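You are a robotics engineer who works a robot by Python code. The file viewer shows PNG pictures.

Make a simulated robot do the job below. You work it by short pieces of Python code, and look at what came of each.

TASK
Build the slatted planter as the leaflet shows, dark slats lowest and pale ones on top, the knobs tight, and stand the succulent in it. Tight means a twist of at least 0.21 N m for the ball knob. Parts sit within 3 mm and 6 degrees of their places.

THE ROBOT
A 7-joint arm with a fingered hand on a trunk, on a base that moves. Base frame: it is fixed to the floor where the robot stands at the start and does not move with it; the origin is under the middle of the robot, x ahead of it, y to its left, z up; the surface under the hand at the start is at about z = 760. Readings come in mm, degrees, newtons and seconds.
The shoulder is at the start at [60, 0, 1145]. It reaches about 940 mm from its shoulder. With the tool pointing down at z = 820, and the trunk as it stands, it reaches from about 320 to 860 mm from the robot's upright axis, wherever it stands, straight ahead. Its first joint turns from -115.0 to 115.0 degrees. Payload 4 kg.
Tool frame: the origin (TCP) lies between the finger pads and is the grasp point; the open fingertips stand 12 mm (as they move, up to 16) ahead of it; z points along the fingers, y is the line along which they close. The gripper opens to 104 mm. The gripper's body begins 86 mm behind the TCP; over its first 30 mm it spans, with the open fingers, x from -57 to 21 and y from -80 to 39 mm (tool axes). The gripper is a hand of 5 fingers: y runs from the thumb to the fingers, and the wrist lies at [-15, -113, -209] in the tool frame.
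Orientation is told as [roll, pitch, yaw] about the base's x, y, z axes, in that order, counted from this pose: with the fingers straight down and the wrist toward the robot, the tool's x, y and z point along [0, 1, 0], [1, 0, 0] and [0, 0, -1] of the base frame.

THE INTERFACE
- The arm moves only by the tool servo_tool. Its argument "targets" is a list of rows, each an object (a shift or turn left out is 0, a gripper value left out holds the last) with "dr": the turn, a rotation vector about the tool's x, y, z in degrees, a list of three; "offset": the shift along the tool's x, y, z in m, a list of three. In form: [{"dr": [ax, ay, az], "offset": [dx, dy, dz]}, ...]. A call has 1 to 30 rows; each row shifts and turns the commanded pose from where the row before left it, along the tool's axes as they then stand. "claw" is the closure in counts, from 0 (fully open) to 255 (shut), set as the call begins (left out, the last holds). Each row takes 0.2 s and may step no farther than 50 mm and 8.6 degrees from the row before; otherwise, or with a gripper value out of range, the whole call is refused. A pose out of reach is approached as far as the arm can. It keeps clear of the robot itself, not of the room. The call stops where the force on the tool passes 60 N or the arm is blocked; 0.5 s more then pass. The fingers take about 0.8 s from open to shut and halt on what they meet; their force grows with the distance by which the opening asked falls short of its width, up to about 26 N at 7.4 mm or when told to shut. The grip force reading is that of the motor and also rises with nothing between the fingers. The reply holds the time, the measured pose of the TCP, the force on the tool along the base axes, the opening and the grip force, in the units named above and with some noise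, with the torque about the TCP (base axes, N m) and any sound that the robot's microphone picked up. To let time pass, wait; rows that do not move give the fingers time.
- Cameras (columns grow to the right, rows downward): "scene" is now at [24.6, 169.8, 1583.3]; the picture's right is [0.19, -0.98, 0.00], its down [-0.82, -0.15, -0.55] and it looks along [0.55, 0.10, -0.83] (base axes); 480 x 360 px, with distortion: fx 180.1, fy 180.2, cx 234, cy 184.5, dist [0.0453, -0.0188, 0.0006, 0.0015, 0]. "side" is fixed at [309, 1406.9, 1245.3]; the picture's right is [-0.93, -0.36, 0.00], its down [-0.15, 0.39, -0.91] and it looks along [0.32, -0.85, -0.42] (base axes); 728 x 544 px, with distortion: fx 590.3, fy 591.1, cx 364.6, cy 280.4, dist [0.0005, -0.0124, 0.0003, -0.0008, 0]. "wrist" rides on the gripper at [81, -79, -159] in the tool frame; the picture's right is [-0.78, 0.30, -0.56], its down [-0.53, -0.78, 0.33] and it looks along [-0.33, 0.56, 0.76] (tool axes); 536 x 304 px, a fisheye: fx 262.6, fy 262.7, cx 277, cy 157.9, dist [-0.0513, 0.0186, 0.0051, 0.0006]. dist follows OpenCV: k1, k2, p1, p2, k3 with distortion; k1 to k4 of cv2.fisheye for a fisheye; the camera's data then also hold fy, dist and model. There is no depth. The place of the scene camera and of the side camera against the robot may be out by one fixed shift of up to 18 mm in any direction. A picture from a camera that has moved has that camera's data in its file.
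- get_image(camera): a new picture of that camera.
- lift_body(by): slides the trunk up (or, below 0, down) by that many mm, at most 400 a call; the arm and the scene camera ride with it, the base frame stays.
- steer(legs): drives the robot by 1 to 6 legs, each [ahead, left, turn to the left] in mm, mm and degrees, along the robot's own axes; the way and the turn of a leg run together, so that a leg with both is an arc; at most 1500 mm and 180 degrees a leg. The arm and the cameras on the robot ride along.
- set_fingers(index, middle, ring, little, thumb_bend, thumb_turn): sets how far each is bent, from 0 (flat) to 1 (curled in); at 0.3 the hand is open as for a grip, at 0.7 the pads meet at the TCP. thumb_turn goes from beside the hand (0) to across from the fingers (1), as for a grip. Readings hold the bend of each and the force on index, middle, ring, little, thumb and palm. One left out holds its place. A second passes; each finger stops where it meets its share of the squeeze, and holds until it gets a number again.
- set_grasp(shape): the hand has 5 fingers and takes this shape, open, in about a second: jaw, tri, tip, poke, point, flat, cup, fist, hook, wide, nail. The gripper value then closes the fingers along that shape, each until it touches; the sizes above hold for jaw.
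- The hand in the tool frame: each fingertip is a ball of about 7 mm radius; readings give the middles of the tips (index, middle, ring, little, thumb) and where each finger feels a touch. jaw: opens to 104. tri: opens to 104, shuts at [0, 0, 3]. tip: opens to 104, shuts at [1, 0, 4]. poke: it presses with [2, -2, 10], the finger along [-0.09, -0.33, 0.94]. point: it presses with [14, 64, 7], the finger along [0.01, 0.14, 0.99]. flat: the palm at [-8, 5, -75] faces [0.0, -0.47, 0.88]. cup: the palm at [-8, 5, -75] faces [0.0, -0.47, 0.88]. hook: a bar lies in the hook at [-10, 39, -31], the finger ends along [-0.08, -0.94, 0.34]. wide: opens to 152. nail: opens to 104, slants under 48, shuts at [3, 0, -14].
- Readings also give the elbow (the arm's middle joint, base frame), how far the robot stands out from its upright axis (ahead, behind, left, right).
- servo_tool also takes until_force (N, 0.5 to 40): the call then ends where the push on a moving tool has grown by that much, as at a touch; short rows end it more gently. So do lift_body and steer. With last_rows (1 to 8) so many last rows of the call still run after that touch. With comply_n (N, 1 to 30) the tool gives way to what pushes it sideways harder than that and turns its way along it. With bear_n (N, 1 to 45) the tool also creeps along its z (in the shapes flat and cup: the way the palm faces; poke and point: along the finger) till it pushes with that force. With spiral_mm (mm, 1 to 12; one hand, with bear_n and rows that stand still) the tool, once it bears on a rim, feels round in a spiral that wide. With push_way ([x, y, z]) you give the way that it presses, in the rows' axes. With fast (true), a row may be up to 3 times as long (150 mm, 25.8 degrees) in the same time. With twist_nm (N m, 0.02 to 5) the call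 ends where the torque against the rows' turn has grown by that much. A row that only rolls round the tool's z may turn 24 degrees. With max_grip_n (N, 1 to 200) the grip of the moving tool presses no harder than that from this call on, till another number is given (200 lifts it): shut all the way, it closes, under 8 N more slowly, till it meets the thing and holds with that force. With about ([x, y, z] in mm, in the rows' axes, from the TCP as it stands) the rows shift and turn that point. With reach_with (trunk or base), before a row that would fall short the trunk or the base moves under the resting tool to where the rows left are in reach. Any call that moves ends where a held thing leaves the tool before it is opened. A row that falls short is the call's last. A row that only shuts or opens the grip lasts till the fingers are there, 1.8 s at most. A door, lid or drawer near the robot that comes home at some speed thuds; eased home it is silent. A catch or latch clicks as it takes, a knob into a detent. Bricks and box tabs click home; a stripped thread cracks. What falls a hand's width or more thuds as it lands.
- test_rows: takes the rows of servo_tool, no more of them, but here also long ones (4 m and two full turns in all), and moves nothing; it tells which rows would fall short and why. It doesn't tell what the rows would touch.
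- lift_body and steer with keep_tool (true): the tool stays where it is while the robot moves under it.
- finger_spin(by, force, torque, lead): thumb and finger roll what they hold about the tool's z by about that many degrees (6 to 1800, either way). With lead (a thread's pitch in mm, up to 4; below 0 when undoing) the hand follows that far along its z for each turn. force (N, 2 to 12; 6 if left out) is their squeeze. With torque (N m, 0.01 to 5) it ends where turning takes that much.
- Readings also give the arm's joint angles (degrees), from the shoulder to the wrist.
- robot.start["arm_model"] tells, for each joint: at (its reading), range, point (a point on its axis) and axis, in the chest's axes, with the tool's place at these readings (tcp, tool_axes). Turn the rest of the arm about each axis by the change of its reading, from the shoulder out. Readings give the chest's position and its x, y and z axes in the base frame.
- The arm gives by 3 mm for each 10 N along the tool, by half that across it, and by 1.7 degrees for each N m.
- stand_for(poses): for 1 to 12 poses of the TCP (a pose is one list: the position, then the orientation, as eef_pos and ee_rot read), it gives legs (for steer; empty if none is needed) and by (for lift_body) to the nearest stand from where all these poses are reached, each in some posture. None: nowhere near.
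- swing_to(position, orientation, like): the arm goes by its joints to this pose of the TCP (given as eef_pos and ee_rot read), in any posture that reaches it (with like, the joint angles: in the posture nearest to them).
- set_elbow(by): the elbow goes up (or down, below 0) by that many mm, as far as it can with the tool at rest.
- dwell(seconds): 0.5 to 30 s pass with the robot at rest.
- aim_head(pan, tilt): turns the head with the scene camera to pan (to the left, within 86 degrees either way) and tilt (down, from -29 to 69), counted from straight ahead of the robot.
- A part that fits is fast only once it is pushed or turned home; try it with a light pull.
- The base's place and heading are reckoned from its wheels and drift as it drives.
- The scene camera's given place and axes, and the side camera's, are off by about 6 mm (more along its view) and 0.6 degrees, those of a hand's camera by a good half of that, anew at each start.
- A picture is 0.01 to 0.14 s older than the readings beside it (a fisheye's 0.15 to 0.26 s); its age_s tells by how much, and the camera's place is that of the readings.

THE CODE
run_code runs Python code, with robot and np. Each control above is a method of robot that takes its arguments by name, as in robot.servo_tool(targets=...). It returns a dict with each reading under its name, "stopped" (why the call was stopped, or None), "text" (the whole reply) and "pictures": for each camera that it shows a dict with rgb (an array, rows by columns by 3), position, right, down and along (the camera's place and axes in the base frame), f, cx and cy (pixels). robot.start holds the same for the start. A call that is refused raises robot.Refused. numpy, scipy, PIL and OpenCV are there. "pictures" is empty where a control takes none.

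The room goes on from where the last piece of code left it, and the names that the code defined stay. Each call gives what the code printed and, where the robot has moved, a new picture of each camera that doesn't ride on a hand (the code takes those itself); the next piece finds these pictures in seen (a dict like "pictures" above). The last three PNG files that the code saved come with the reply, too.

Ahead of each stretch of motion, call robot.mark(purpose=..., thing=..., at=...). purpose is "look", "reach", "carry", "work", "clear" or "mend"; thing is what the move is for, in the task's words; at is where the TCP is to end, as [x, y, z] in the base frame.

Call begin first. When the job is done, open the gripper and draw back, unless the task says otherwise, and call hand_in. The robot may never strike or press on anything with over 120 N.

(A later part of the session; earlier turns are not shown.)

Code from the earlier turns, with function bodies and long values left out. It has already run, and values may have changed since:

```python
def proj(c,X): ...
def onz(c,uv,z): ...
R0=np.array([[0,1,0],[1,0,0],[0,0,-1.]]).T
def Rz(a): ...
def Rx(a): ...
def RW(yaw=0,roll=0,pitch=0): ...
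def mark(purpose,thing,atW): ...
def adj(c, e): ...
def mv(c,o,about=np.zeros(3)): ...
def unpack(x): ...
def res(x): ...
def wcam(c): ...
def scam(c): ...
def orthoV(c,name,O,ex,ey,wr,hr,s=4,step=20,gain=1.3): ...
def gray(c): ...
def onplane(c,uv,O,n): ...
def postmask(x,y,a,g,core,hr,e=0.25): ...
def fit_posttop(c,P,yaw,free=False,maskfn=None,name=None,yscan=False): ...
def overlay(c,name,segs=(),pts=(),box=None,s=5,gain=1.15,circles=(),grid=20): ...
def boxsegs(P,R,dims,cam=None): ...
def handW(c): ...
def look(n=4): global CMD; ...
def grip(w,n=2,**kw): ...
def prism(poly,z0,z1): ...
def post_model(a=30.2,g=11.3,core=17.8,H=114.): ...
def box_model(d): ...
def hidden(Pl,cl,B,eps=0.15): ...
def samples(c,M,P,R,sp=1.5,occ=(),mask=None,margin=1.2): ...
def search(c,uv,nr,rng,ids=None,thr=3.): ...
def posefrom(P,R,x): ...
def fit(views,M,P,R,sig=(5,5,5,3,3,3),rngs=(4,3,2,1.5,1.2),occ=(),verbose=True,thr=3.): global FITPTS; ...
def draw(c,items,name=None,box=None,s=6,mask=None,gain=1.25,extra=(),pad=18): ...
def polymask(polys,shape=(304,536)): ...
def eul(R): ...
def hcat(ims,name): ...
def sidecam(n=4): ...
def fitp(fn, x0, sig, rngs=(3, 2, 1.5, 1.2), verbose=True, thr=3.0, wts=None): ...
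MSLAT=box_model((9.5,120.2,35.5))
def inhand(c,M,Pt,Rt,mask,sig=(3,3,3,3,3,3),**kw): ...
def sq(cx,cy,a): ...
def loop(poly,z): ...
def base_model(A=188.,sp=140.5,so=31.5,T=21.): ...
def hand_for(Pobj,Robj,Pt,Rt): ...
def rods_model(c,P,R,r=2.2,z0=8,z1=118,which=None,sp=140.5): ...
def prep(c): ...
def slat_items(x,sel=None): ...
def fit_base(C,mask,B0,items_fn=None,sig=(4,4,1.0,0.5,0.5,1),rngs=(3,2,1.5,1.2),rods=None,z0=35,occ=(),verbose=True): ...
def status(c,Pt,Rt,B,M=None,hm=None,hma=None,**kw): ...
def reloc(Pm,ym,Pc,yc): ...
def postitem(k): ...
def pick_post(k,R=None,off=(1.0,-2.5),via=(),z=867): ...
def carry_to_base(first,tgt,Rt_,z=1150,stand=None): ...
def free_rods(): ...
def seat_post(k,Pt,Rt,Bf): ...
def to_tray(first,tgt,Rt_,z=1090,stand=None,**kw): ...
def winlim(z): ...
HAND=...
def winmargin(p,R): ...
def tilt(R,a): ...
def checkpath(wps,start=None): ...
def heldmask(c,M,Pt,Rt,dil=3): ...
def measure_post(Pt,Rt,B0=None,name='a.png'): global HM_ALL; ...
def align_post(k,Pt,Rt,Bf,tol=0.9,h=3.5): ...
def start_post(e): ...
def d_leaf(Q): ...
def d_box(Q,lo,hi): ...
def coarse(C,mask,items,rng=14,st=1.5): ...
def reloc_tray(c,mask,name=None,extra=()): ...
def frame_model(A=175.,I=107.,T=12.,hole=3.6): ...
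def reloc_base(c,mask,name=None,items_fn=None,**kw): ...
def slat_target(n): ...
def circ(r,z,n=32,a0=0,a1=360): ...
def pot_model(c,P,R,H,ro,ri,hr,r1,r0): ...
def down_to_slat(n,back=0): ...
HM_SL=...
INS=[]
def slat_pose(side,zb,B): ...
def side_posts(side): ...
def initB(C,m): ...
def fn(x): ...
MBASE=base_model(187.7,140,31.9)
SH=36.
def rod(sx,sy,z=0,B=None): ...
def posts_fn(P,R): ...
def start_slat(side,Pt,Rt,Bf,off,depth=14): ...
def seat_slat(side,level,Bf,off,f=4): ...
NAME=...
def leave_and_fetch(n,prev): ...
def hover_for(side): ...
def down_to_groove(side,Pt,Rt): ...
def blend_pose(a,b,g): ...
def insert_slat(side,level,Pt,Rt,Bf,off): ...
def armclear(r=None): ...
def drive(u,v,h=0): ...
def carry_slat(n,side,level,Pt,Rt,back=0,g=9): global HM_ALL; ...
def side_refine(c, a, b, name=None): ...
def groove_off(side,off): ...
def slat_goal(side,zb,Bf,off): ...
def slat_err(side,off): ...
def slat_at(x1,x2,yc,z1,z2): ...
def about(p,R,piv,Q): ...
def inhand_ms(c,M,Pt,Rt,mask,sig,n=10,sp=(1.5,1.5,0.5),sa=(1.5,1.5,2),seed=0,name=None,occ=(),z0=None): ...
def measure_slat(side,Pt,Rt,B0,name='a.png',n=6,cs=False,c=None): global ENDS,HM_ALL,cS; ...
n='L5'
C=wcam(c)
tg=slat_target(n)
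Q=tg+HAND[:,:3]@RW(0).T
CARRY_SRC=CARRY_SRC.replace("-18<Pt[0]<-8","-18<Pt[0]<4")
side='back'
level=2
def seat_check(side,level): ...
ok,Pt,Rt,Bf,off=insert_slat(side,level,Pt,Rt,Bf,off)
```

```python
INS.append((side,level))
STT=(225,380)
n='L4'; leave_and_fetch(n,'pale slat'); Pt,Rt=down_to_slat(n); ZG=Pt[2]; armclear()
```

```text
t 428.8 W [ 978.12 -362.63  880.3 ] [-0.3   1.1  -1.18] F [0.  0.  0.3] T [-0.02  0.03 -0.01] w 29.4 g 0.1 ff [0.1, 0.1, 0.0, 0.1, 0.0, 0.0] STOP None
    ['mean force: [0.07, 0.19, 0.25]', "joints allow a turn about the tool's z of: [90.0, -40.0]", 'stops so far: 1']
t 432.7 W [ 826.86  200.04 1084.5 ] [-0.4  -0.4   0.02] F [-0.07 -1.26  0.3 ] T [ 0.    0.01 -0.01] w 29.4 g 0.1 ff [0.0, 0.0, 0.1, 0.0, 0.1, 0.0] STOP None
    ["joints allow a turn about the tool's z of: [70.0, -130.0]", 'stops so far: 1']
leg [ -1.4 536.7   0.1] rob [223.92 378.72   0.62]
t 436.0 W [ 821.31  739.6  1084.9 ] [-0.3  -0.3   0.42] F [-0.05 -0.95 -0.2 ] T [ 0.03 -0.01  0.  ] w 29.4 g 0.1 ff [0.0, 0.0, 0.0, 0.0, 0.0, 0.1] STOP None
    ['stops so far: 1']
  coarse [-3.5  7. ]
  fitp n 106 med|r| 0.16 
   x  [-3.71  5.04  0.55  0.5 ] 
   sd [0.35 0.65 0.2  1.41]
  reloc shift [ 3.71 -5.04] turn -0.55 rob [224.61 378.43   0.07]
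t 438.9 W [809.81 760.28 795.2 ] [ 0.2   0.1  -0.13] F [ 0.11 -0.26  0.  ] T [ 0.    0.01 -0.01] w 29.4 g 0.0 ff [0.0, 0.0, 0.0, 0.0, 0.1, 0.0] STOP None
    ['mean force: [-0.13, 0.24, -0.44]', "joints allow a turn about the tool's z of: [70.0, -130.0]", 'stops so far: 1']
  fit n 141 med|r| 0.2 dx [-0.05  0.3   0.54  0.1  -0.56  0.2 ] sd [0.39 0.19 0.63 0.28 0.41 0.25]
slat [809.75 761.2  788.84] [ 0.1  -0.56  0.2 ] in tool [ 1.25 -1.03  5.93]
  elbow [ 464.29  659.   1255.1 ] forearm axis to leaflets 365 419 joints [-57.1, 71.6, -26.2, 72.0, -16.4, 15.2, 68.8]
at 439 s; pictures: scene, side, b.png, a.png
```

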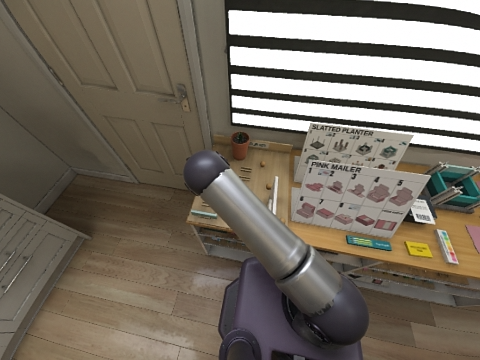

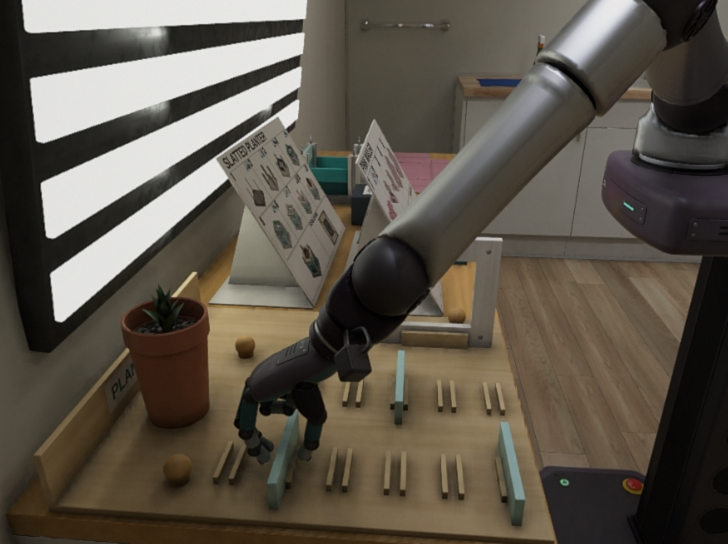

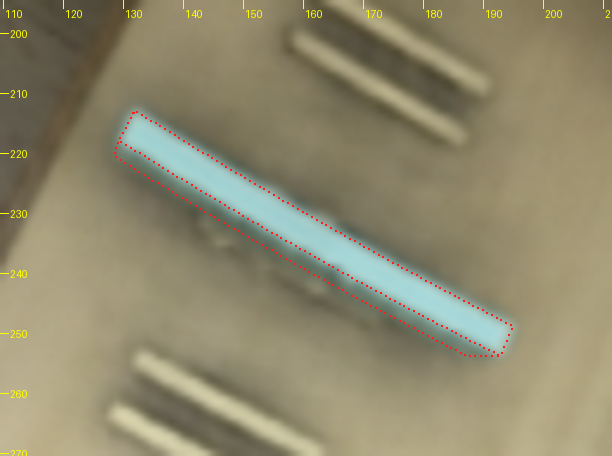

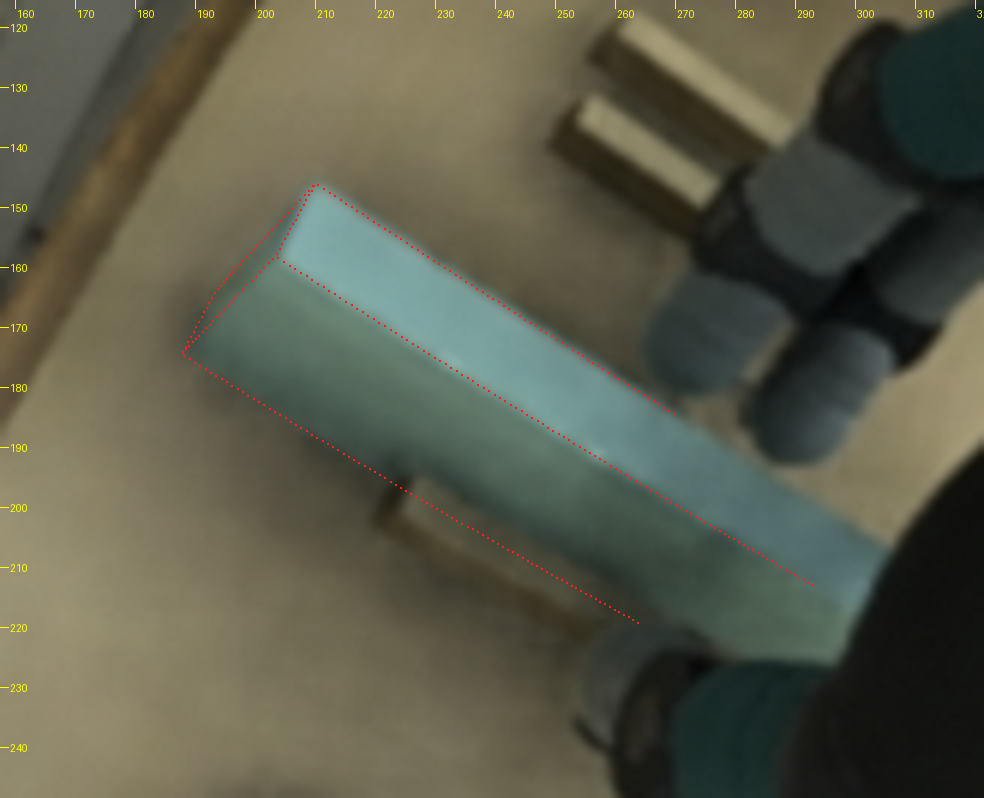

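```python
side='front'; level=2
Pt,Rt=carry_slat(n,side,level,Pt,Rt)
Pt,Rt,Bf,off=down_to_groove(side,Pt,Rt); armclear()
```

```text
t 441.3 W [810.02 760.52 795.1 ] [ 0.2   0.   -0.13] F [ 0.04  0.09 -0.7 ] T [0.02 0.   0.01] w 6.1 g 8.7 ff [4.4, 4.0, 0.0, 0.1, 7.7, 0.0] STOP None
    ['mean force: [0.2, 0.25, 0.17]', 'touch: [[8.5, 4.2, 3.6], [-9.3, 3.9, 4.6], -, -, [0.4, -6.4, 1.4]]', "joints allow a turn about the tool's z of: [70.0, -130.0]", 'stops so far: 1']
t 446.2 W [ 836.43  175.46 1090.4 ] [ 0.2   0.   -0.13] F [-0.21 -0.24 -1.2 ] T [-0.02 -0.01 -0.01] w 6.1 g 8.8 ff [3.9, 3.8, 0.0, 0.0, 7.7, 0.0] STOP None
    ['touch: [[8.5, 3.8, 3.8], [-9.4, 4.0, 4.0], -, -, [0.4, -6.9, 1.6]]', "joints allow a turn about the tool's z of: [150.0, -100.0]", 'stops so far: 1']
leg [   0.1 -528.6   -0.1] rob [ 229.19 -145.4    -0.33]
t 449.4 W [ 838.69 -346.89 1091.8 ] [ 0.1   0.   -0.13] F [-0.91  0.15  0.2 ] T [ 0.03 -0.01 -0.02] w 7.0 g 8.8 ff [4.6, 3.6, 0.0, 0.1, 8.2, 0.0] STOP None
    ['touch: [[8.2, 3.2, 4.0], [-9.4, 3.4, 3.7], -, -, [-1.0, -7.4, 2.8]]', 'stops so far: 1']
  elbow [ 427.25 -242.37 1449.  ] forearm axis to leaflets 410 421 joints [35.1, 29.7, 12.0, 86.0, 18.3, 32.3, -38.9]
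  ms score 138.8 of 192
inhand [ 1.37 -1.89  4.33] [ 0.66 -2.31  0.98]
  coarse [1.5 7.5]
  fitp n 978 med|r| 0.21 
   x  [-0.48 -0.7   0.15 -0.04 -0.02 -0.03] 
   sd [0.11 0.08 0.29 0.04 0.05 0.05]
  reloc shift [-1.02 -6.8 ] turn 0.03 rob [ 228.05 -152.55   -0.3 ]
t 451.8 W [ 837.11 -363.86  920.7 ] [-0.6  2.6 -1.1] F [ 0.61  0.18 -1.1 ] T [ 0.03 -0.02  0.  ] w 7.1 g 9.1 ff [3.8, 3.9, 0.0, 0.0, 7.8, 0.0] STOP None
    ['mean force: [0.45, 0.08, -0.81]', 'touch: [[7.5, 3.2, 4.3], [-8.4, 2.5, 3.9], -, -, [-0.4, -7.5, 1.9]]', "joints allow a turn about the tool's z of: [160.0, -120.0]", 'stops so far: 1']
  ms score 132.5 of 193
inhand [ 1.23 -1.81  4.37] [-1.08 -1.93 -0.66] | base [ 905.06 -362.6   784.87] [-0.27 -0.05 -0.01] 
 ends [  1.74  59.56 112.05] [ -1.91 -60.55 114.97] rot [-1.39  0.66 -1.76] 
 posts [(array([-0.17, -0.08]), -0.2), (array([ 0.24, -0.16]), 1.8)]
  elbow [ 493.94 -307.38 1379.8 ] forearm axis to leaflets 333 344 joints [37.0, 47.4, 15.1, 89.3, 17.9, 13.8, -44.9]
at 452 s; pictures: scene, side, b.png, c.png, a.png
```

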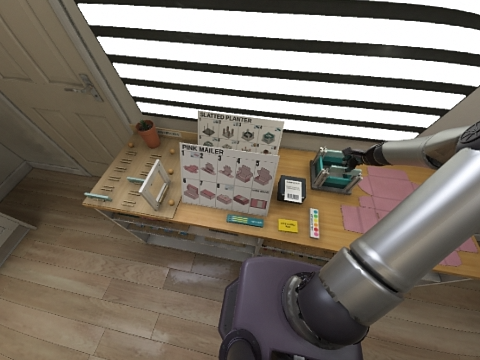

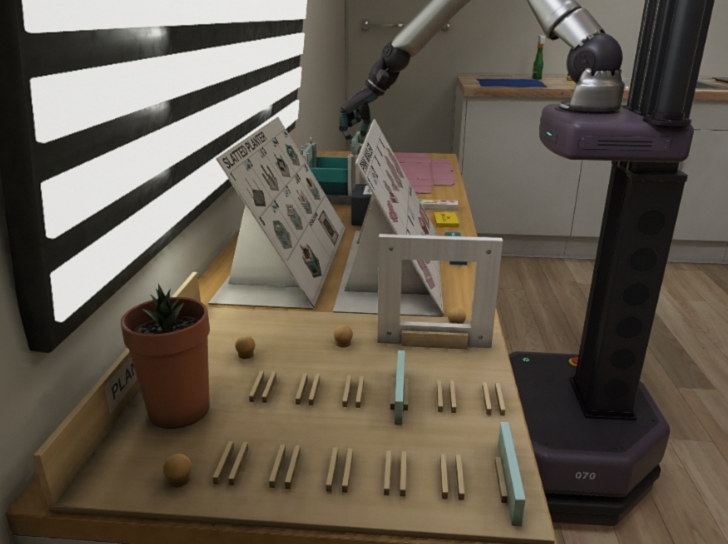

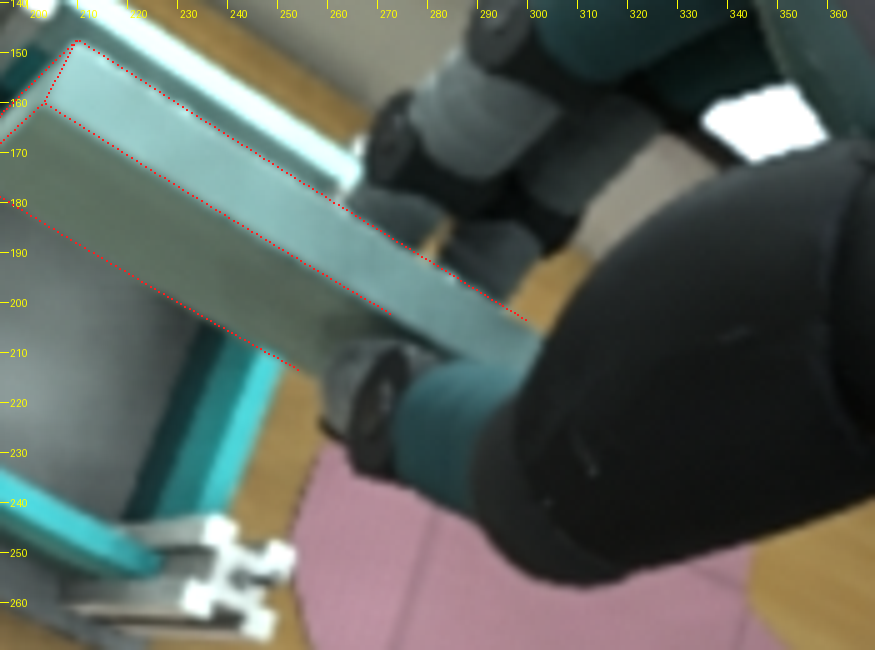

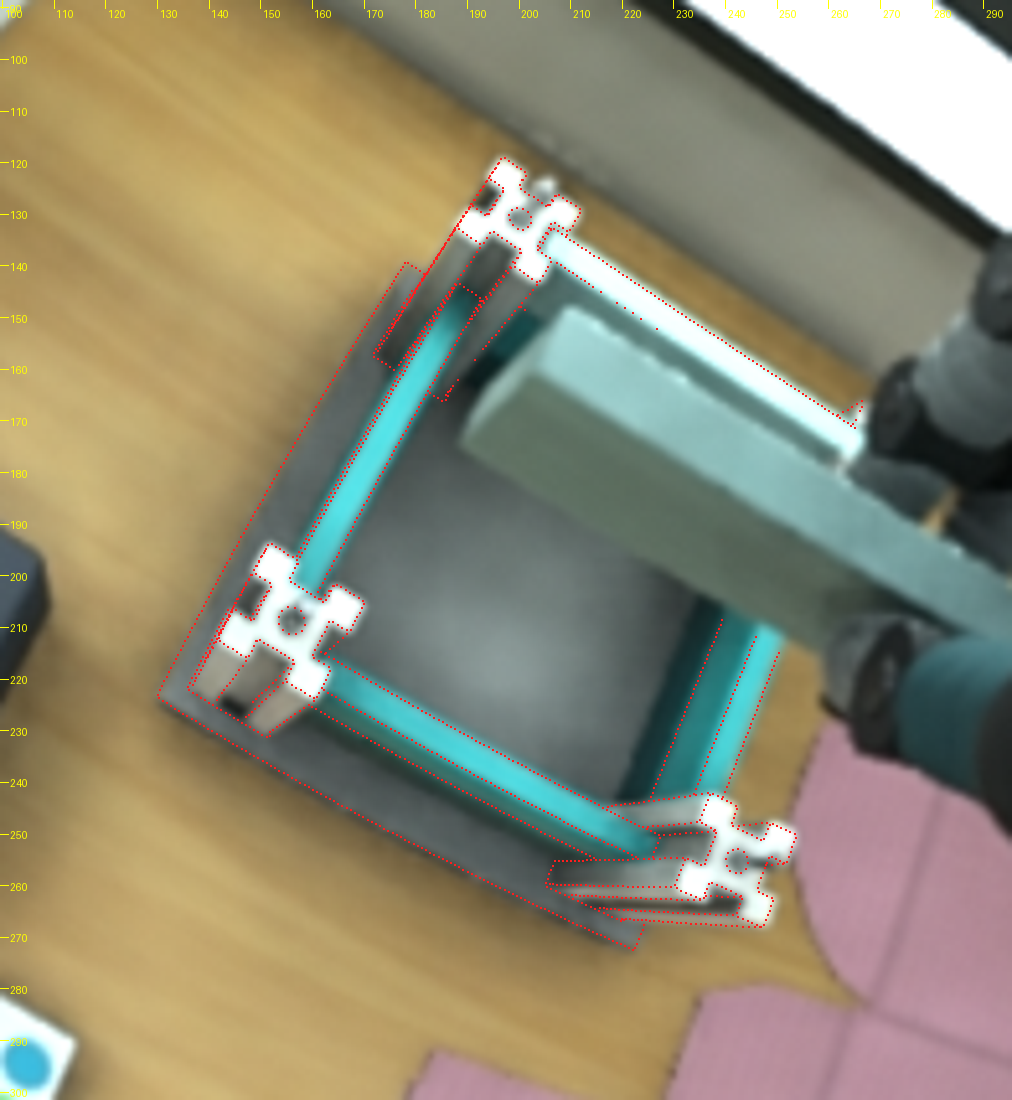

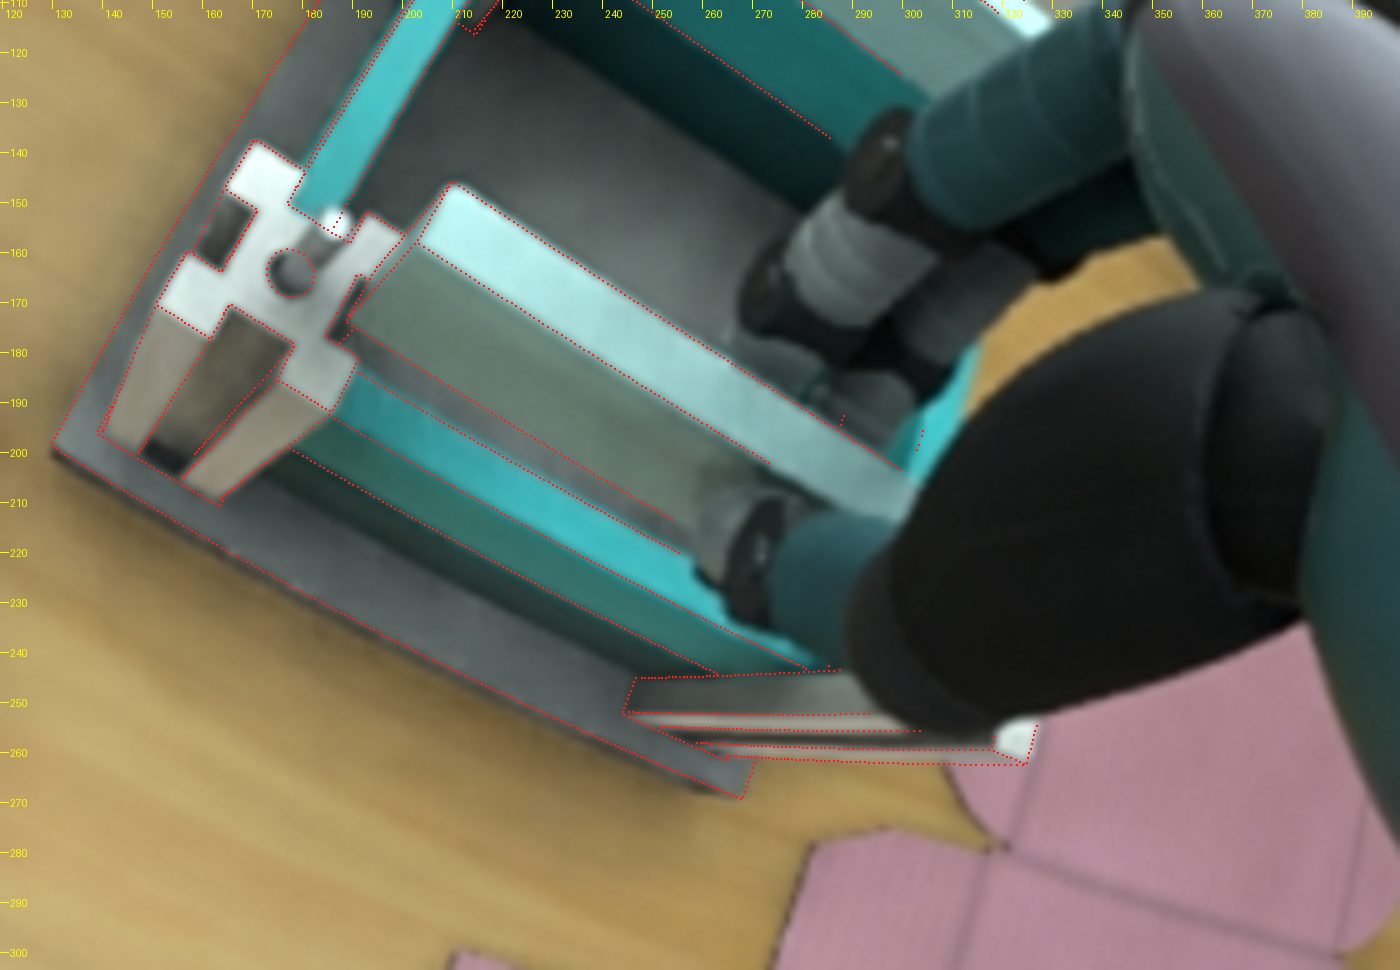

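```python
res=[]
for k in range(3):
    a,b,B_,o_=measure_slat(side,Pt,Rt if k==0 else Rt@Rz((-1)**k*1.2)@Rx((-1)**k*1.2),Bf,n=10,c=look(12)); res.append((a,b))
D=sidecam(5); p,R=handW(cS); draw(D,[(MSLAT,p+R@a,R@b)],'b.png',s=14,pad=15)
```

```text
ms score 131.7 of 193
inhand [ 1.22 -1.84  4.29] [-1.16 -1.93 -0.69] | base [ 905.06 -362.6   784.87] [-0.27 -0.06 -0.  ] 
 ends [  1.76  59.52 112.05] [ -1.96 -60.58 115.14] rot [-1.47  0.66 -1.79] 
 posts [(array([-0.15, -0.08]), -0.2), (array([ 0.24, -0.16]), 1.8)]
  ms score 132.3 of 194
inhand [ 1.22 -1.87  4.26] [-1.2  -1.93 -0.73] | base [ 905.06 -362.6   784.87] [-0.27 -0.06 -0.01] 
 ends [  1.77  59.51 112.03] [ -2.02 -60.59 115.22] rot [-1.52  0.66 -1.83] 
 posts [(array([-0.15, -0.08]), -0.2), (array([ 0.25, -0.16]), 1.8)]
  ms score 132.0 of 193
inhand [ 1.22 -1.8   4.38] [-1.11 -1.93 -0.67] | base [ 905.06 -362.6   784.87] [-0.27 -0.05 -0.01] 
 ends [  1.77  59.54 112.  ] [ -1.9  -60.56 114.99] rot [-1.42  0.65 -1.77] 
 posts [(array([-0.16, -0.08]), -0.2), (array([ 0.24, -0.16]), 1.8)]
at 452 s; pictures: a.png, b.png
```

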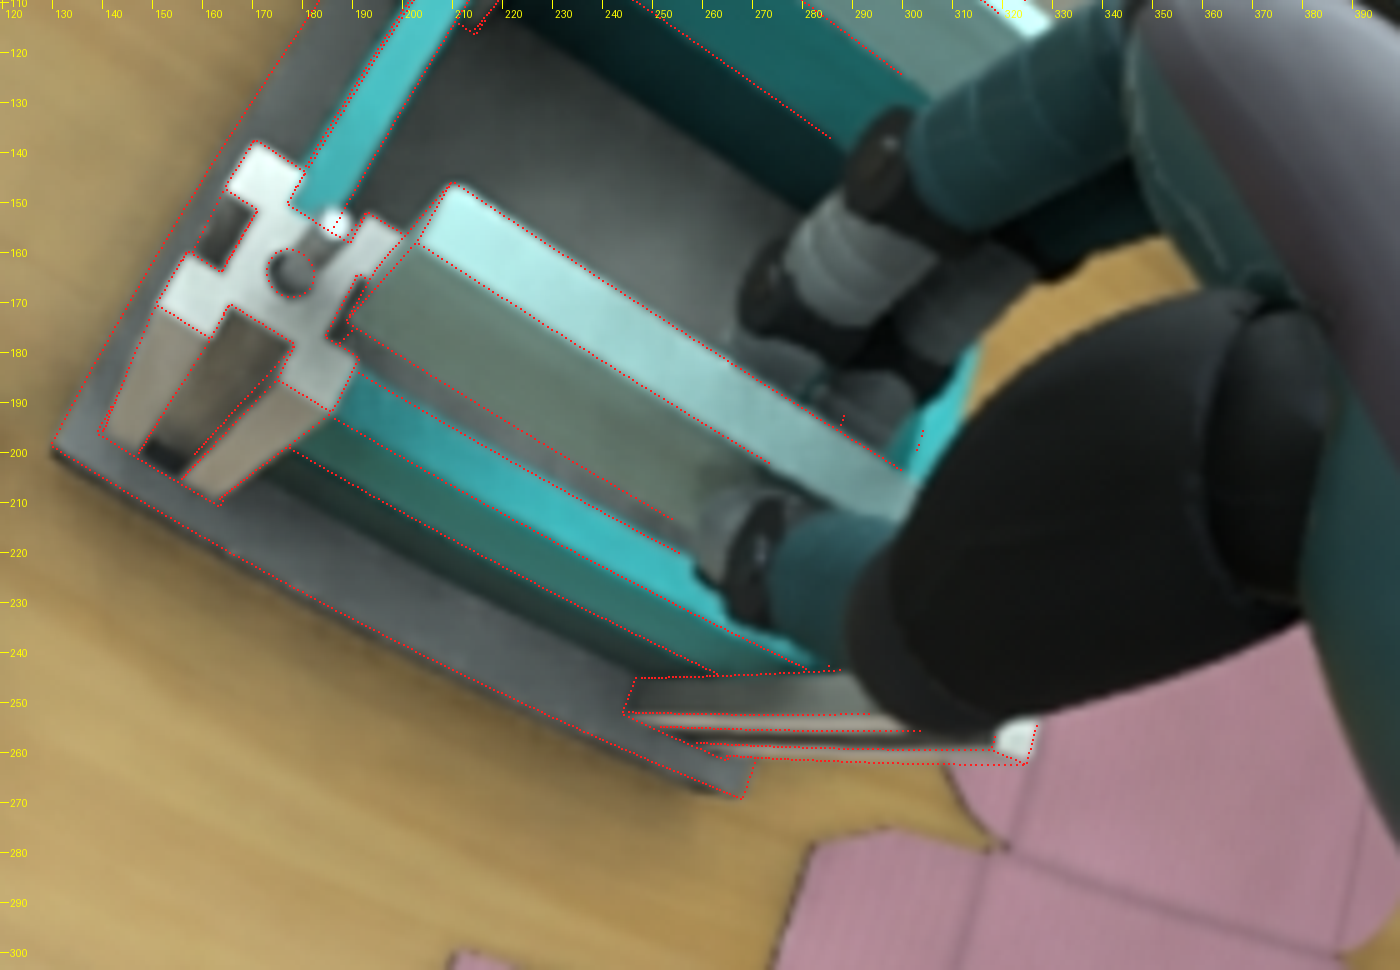

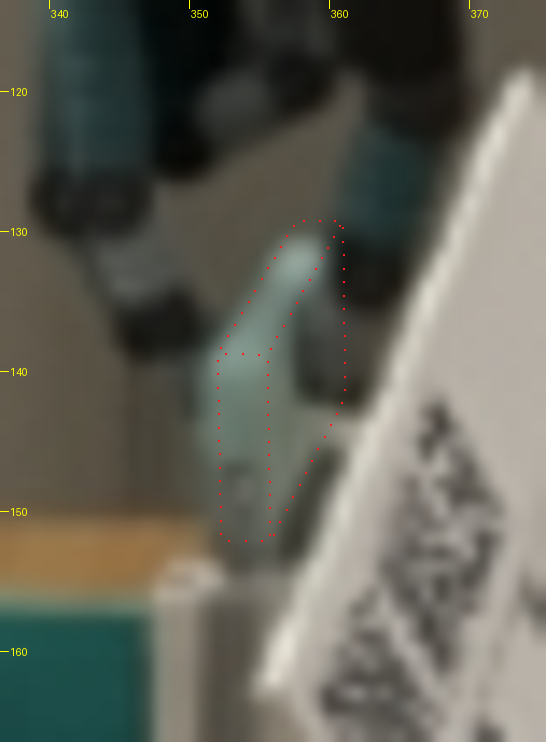

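```python
c=look(8)
for R_ in (Rt,Rt@Rx(1.6)@Rz(1.6)):
    a,b=side_refine(c,Pt,R_,'b.png'); print(a,eul(R0@b))
D=sidecam(8); p,R=handW(c)
overlay(D,'c.png',box=(340,122,370,160),s=24)
for R_ in (Rt,Rt@Rx(1.6)@Rz(1.6)):
    P,Q=p+R@Pt,R@R_
    print(eul(R0@R_),proj(D,np.array([P+Q@[0,60.1,17.75],P+Q@[0,-60.1,17.75]])))
```

```text
side refine [-0.21  0.04  0.43 -0.2  -0.   -0.1   3.14 -5.3 ]
[ 1.26 -2.04  3.94] [-1.27 -1.93 -0.76]
  side refine [-0.2   0.05  0.46 -1.71 -0.03 -1.63 -5.8  -5.44]
[ 1.28 -2.03  3.92] [-1.17 -1.99 -0.7 ]
[-1.08 -1.93 -0.66] [[353.84 138.81]
 [359.36 129.28]]
[ 0.47 -1.94  0.95] [[354.48 138.14]
 [358.8  129.84]]
at 452 s; pictures: b.png, c.png
```

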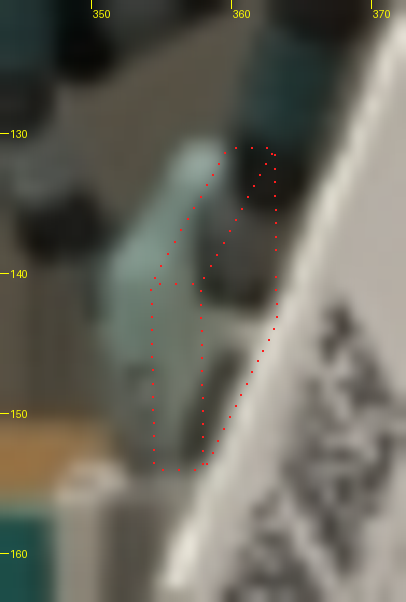

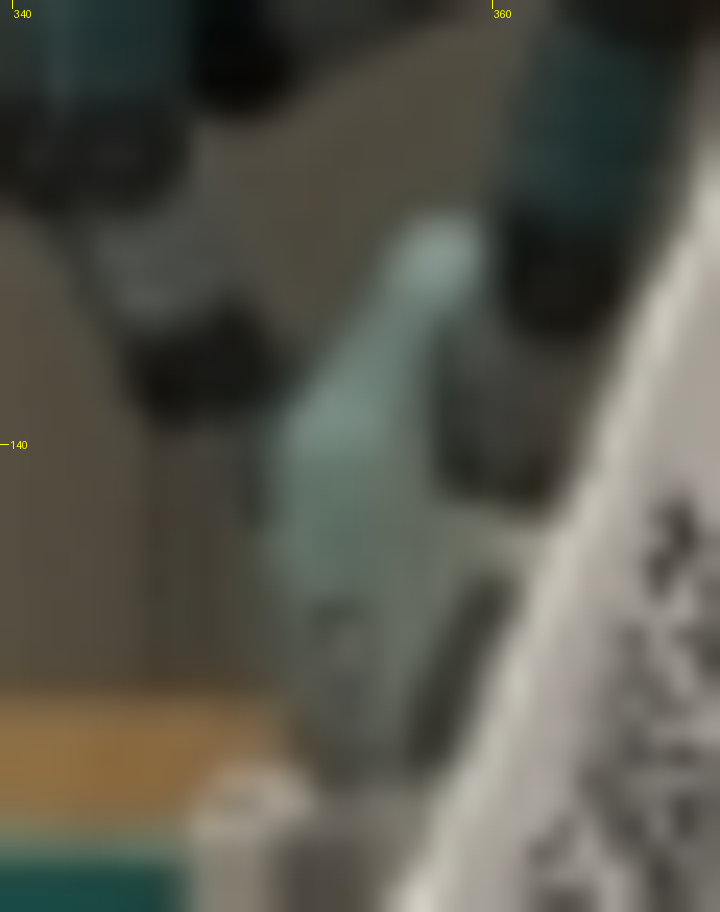

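```python
ok,Pt,Rt,Bf,off=insert_slat(side,level,Pt,Rt,Bf,off); print(ok); armclear()
if ok: seat_check(side,level)
```

```text
err 1.97 0.39
t 453.0 W [ 835.95 -364.04  919.1 ] [0.5 1.8 0.7] F [-0.07  0.89 -0.8 ] T [ 0.03 -0.    0.  ] w 7.1 g 9.0 ff [3.8, 3.9, 0.0, 0.0, 7.7, 0.0] STOP None
    ['mean force: [-0.08, 0.47, -0.73]', 'touch: [[9.5, 4.7, 4.2], [-8.7, 2.0, 3.8], -, -, [-0.3, -7.4, 1.1]]', "joints allow a turn about the tool's z of: [170.0, -120.0]", 'stops so far: 1']
  ms score 130.4 of 193
inhand [ 1.34 -1.76  4.39] [-0.76 -2.08 -0.48] | base [ 906.5  -363.82  785.48] [-0.2   0.02  0.07] 
 ends [  0.58  59.09 111.88] [  0.81 -61.11 112.14] rot [-0.13 -0.32  0.11] 
 posts [(array([-0.19, -0.08]), -0.3), (array([ 0.24, -0.19]), 2.1)]
err 0.92 0.88
t 455.4 W [ 836.79 -364.37  905.8 ] [0.5 1.8 0.7] F [ 0.    0.54 -0.9 ] T [ 0.03 -0.02  0.01] w 7.1 g 9.2 ff [3.8, 3.9, 0.0, 0.1, 7.6, 0.1] STOP None
    ['touch: [[7.8, 4.0, 4.6], [-9.4, 3.8, 4.1], -, -, [0.4, -7.1, 2.1]]', "joints allow a turn about the tool's z of: [170.0, -120.0]", 'stops so far: 1']
  ms score 139.4 of 176
inhand [ 1.44 -1.71  4.52] [ 0.41 -1.99  0.08] | base [ 904.88 -362.86  785.2 ] [-0.18 -0.1  -0.02] 
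 ends [-0.67 60.6  98.57] [  0.85 -59.57  96.13] rot [ 1.16 -0.25  0.72] 
 posts [(array([-0.08, -0.08]), -0.3), (array([0.18, 0.08]), 2.1)]
t 457.5 W [ 836.54 -361.79  881.1 ] [0.5 1.7 0.6] F [ 0.5  -0.63  0.9 ] T [-0.02 -0.02  0.  ] w 6.0 g 8.6 ff [3.8, 4.6, 0.0, 0.0, 7.7, 0.1] STOP stopped in row 7: the force on the tool changed by as much as was asked; the commanded pose now lies on the row's line, as far along as the tool got
    ['touch: [[8.8, 3.0, 2.8], [-8.1, 3.4, 4.1], -, -, [0.1, -7.7, 4.2]]', "joints allow a turn about the tool's z of: [170.0, -120.0]", 'stops so far: 1', "stopped in row 7: the force on the tool changed by as much as was asked; the commanded pose now lies on the row's line, as far along as the tool got"]
slat bottom over plate 74.7 wanted 72.0
True
  elbow [ 494.55 -338.82 1350.9 ] forearm axis to leaflets 327 339 joints [41.6, 53.5, 20.5, 88.9, 16.9, 9.8, -49.7]
vision: slat bottom 72.5
at 457 s; pictures: scene, side, a.png
```

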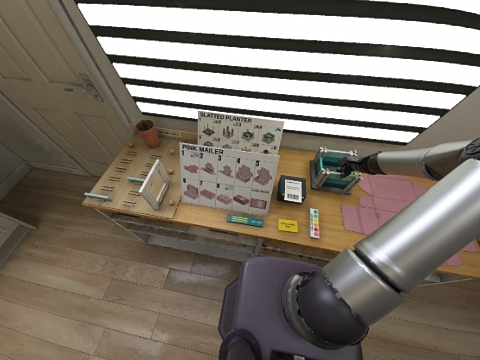

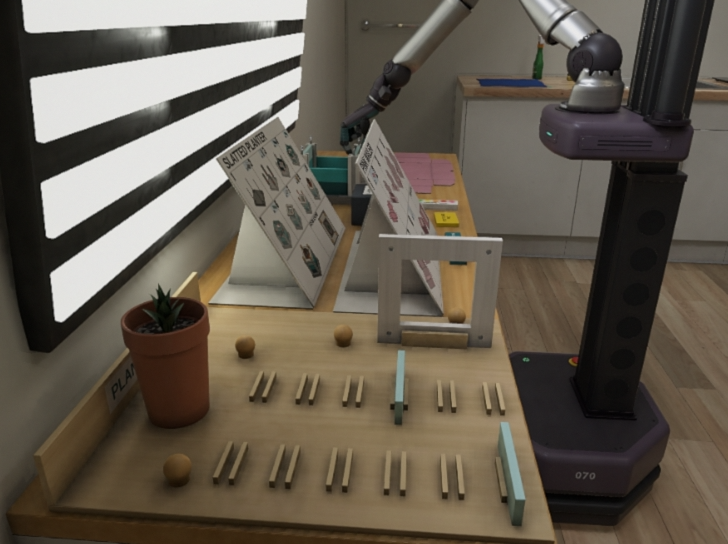

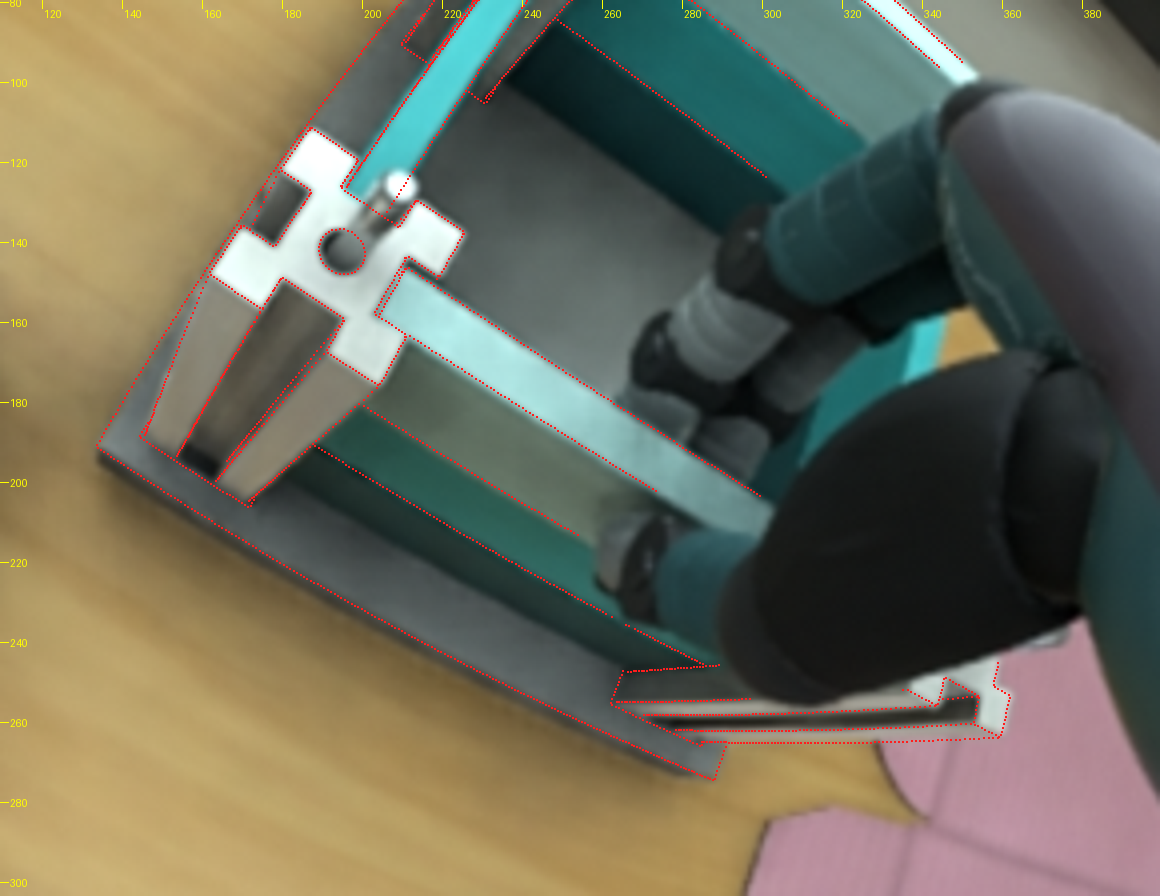

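```python
INS.append((side,level))
STT=(150,480); XOFF=12
n='L0'; leave_and_fetch(n,'pale slat'); Pt,Rt=down_to_slat(n); ZG=Pt[2]; armclear()
```

```text
t 459.0 W [ 836.37 -361.94  881.3 ] [0.5 1.7 0.6] F [-0.17 -0.15 -0.5 ] T [-0.01  0.02 -0.04] w 28.6 g 0.1 ff [0.0, 0.2, 0.0, 0.1, 0.0, 0.1] STOP None
    ['mean force: [0.42, 0.03, 0.24]', "joints allow a turn about the tool's z of: [170.0, -120.0]", 'stops so far: 1']
t 463.3 W [ 661.69  116.56 1085.7 ] [-0.3  0.3 -0. ] F [ 0.84  0.2  -0.7 ] T [ 0.03 -0.    0.02] w 28.6 g 0.1 ff [0.0, 0.0, 0.0, 0.1, 0.0, 0.0] STOP None
    ["joints allow a turn about the tool's z of: [150.0, -20.0]", 'stops so far: 1']
leg [-79.8 632.5   0.3] rob [140.44 477.63   1.  ]
t 467.3 W [ 573.35  754.27 1084.8 ] [-0.2  0.2  0.9] F [-0.39  0.37  0.1 ] T [0.   0.   0.01] w 28.6 g 0.1 ff [0.0, 0.0, 0.0, 0.1, 0.1, 0.1] STOP None
    ['stops so far: 1']
  coarse [-0.5 -2. ]
  fitp n 189 med|r| 0.17 
   x  [-1.15 -0.76  0.71  0.91] 
   sd [0.29 0.45 0.13 0.95]
  reloc shift [1.15 0.76] turn -0.71 rob [139.09 485.63   0.29]
t 470.2 W [559.39 774.02 794.5 ] [-0.1  -0.1  -0.01] F [-0.54  0.77  0.2 ] T [-0.02 -0.    0.01] w 28.6 g 0.1 ff [0.0, 0.0, 0.0, 0.0, 0.0, 0.0] STOP None
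    ['mean force: [-0.26, 0.41, -0.01]', "joints allow a turn about the tool's z of: [170.0, -30.0]", 'stops so far: 1']
  fit n 132 med|r| 0.16 dx [-0.05 -0.06  0.38  0.13 -0.46 -0.16] sd [0.35 0.15 0.62 0.22 0.26 0.27]
slat [559.25 762.34 788.68] [ 0.13 -0.46 -0.16] in tool [-11.44  -0.88   5.05]
  elbow [ 375.08  714.97 1348.4 ] forearm axis to leaflets 469 572 joints [-52.0, 55.3, -5.1, 111.8, -116.4, 26.2, 163.8]
at 470 s; pictures: scene, side, b.png, a.png
```

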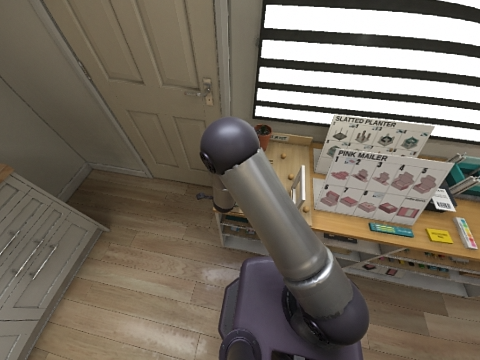

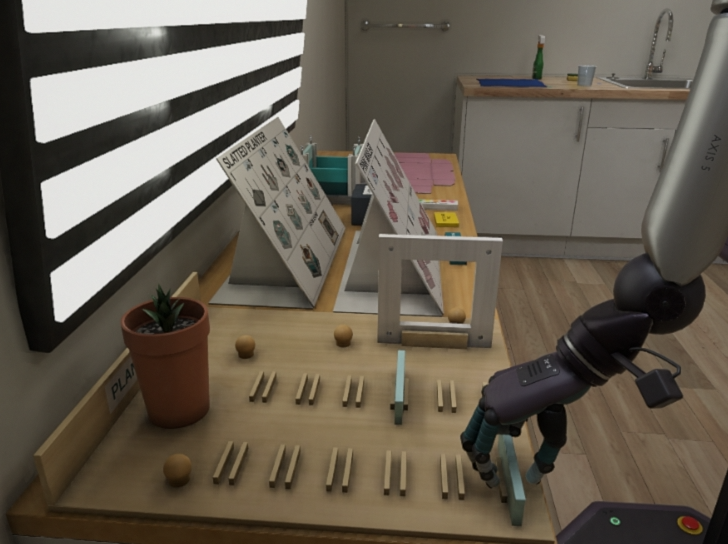

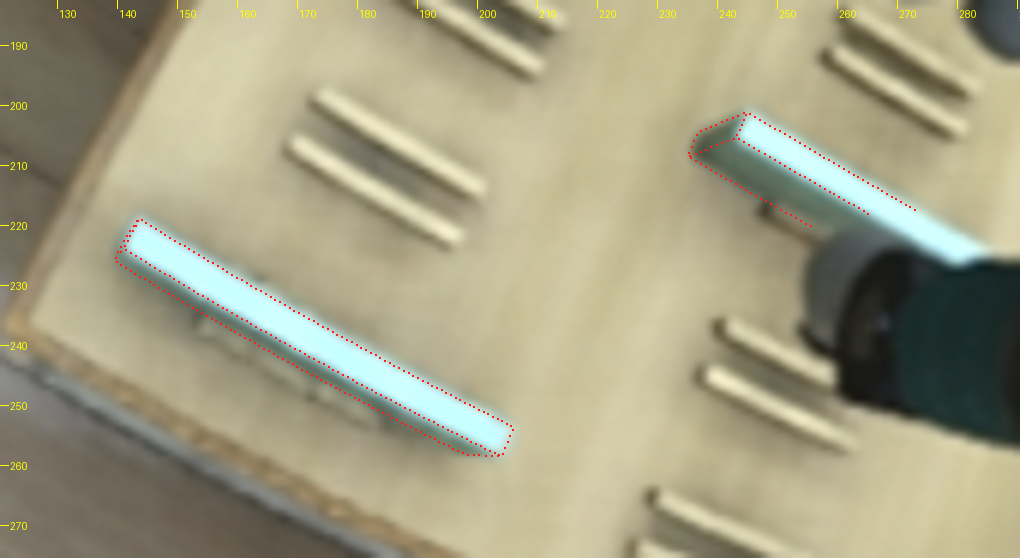

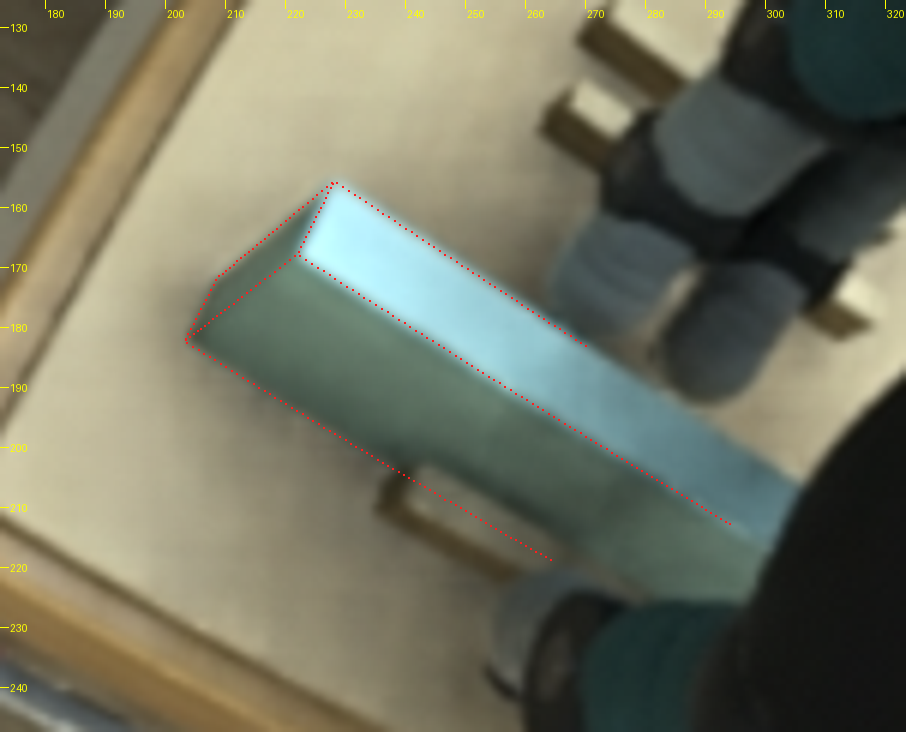

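```python
print([(j['range']) for j in robot.start['arm_model']['joints']] if 'joints' in robot.start['arm_model'] else robot.start['arm_model'])
side='right'; level=2
Pt,Rt=carry_slat(n,side,level,Pt,Rt)
Pt,Rt,Bf,off=down_to_groove(side,Pt,Rt); armclear()
```

```text
{'at': [-20.39, 22.82, -16.59, 112.97, 14.14, 8.44, -6.16], 'range': [[-112.0, 112.0], [-18.0, 155.0], [-147.0, 147.0], [2.0, 152.0], [-164.0, 164.0], [-115.0, 115.0], [-172.0, 172.0]], 'point': [[58.7, -0.9, -99.8], [58.5, -1.0, 0.2], [96.6, 13.1, 97.0], [185.4, 46.0, 323.0], [265.2, 44.3, 244.5], [434.9, 40.7, 77.6], [477.1, 40.8, 21.8]], 'axis': [[0.0013, 0.0009, -1.0], [-0.3485, 0.9373, 0.0004], [0.3624, 0.1343, 0.9223], [-0.0872, 0.9901, -0.11], [0.713, -0.0151, -0.701], [0.0855, 0.9942, 0.0655], [0.603, 0.0007, -0.7977]], 'slides': [False, False, False, False, False, False, False], 'tcp': [548.7, 55.9, -131.4], 'tool_axes': [[-0.0001, 1.0, 0.0009], [1.0, 0.0001, 0.0015], [0.0015, 0.0009, -1.0]]}
t 472.3 W [559.39 774.02 794.4 ] [-0.1   0.   -0.01] F [ 0.   0.  -0.3] T [ 0.01  0.01 -0.05] w 6.6 g 8.8 ff [4.1, 4.0, 0.0, 0.0, 8.1, 0.0] STOP None
    ['mean force: [0.11, 0.06, 0.22]', 'touch: [[8.3, 6.5, 2.2], [-9.0, 7.0, 3.6], -, -, [0.0, -4.6, 2.7]]', "joints allow a turn about the tool's z of: [170.0, -30.0]", 'stops so far: 1']
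t 476.6 W [ 792.3   284.74 1087.9 ] [  0.     0.   -90.21] F [-0.65  0.27  0.3 ] T [ 0.01 -0.01  0.03] w 6.6 g 9.1 ff [3.9, 4.1, 0.0, 0.1, 8.1, 0.0] STOP None
    ['touch: [[8.0, 4.9, 4.5], [-8.6, 4.8, 3.1], -, -, [-1.5, -5.0, 4.1]]', "joints allow a turn about the tool's z of: [40.0, -180.0]", 'stops so far: 1']
leg [  84.1 -705.8   -0.3] rob [ 225.07 -215.46    0.09]
t 480.6 W [ 877.72 -413.29 1089.5 ] [ -0.1    0.   -90.21] F [ 0.08  0.18 -1.  ] T [ 0.    0.01 -0.01] w 6.6 g 9.3 ff [3.9, 4.0, 0.2, 0.0, 8.0, 0.1] STOP None
    ['touch: [[8.4, 5.0, 3.5], [-8.6, 5.1, 3.5], -, -, [-1.0, -5.0, 2.9]]', 'stops so far: 1']
  elbow [ 534.67 -211.38 1388.3 ] forearm axis to leaflets 367 358 joints [-0.2, 45.8, -17.7, 60.7, -25.2, 69.1, 86.8]
  ms score 112.3 of 162
inhand [-11.53   0.14   4.08] [0.75 2.25 1.84]
  coarse [-6.  0.]
  fitp n 1001 med|r| 0.23 
   x  [ 0.5   0.58  1.02  0.07 -0.05 -0.02] 
   sd [0.08 0.09 0.23 0.05 0.04 0.05]
  reloc shift [ 5.5  -0.58] turn 0.02 rob [ 230.61 -216.35    0.11]
t 483.8 W [ 916.94 -428.69  921.2 ] [ -0.5   -2.2  -91.79] F [-0.84  0.57 -0.1 ] T [-0.02 -0.02 -0.03] w 6.8 g 8.8 ff [3.9, 3.8, 0.1, 0.0, 7.7, 0.1] STOP None
    ['mean force: [0.0, 0.02, -0.69]', 'touch: [[8.1, 4.9, 2.7], [-8.1, 4.6, 3.4], -, -, [-1.2, -4.8, 2.6]]', "joints allow a turn about the tool's z of: [30.0, -160.0]", 'stops so far: 1']
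  ms score 126.7 of 168
inhand [-11.29  -0.58   3.34] [-1.09  2.39 -0.09] | base [ 906.12 -361.73  786.67] [ 0.07 -0.13  0.03] 
 ends [ -0.28  59.95 111.36] [ -4.53 -60.12 114.97] rot [-1.72  0.06 -2.03] 
 posts [(array([0.07, 0.38]), -0.8), (array([0.33, 0.5 ]), 1.6)]
  elbow [ 606.93 -211.88 1286.8 ] forearm axis to leaflets 266 255 joints [0.1, 66.0, -19.6, 53.9, -24.7, 59.8, 96.4]
at 484 s; pictures: scene, side, b.png, c.png, a.png
```

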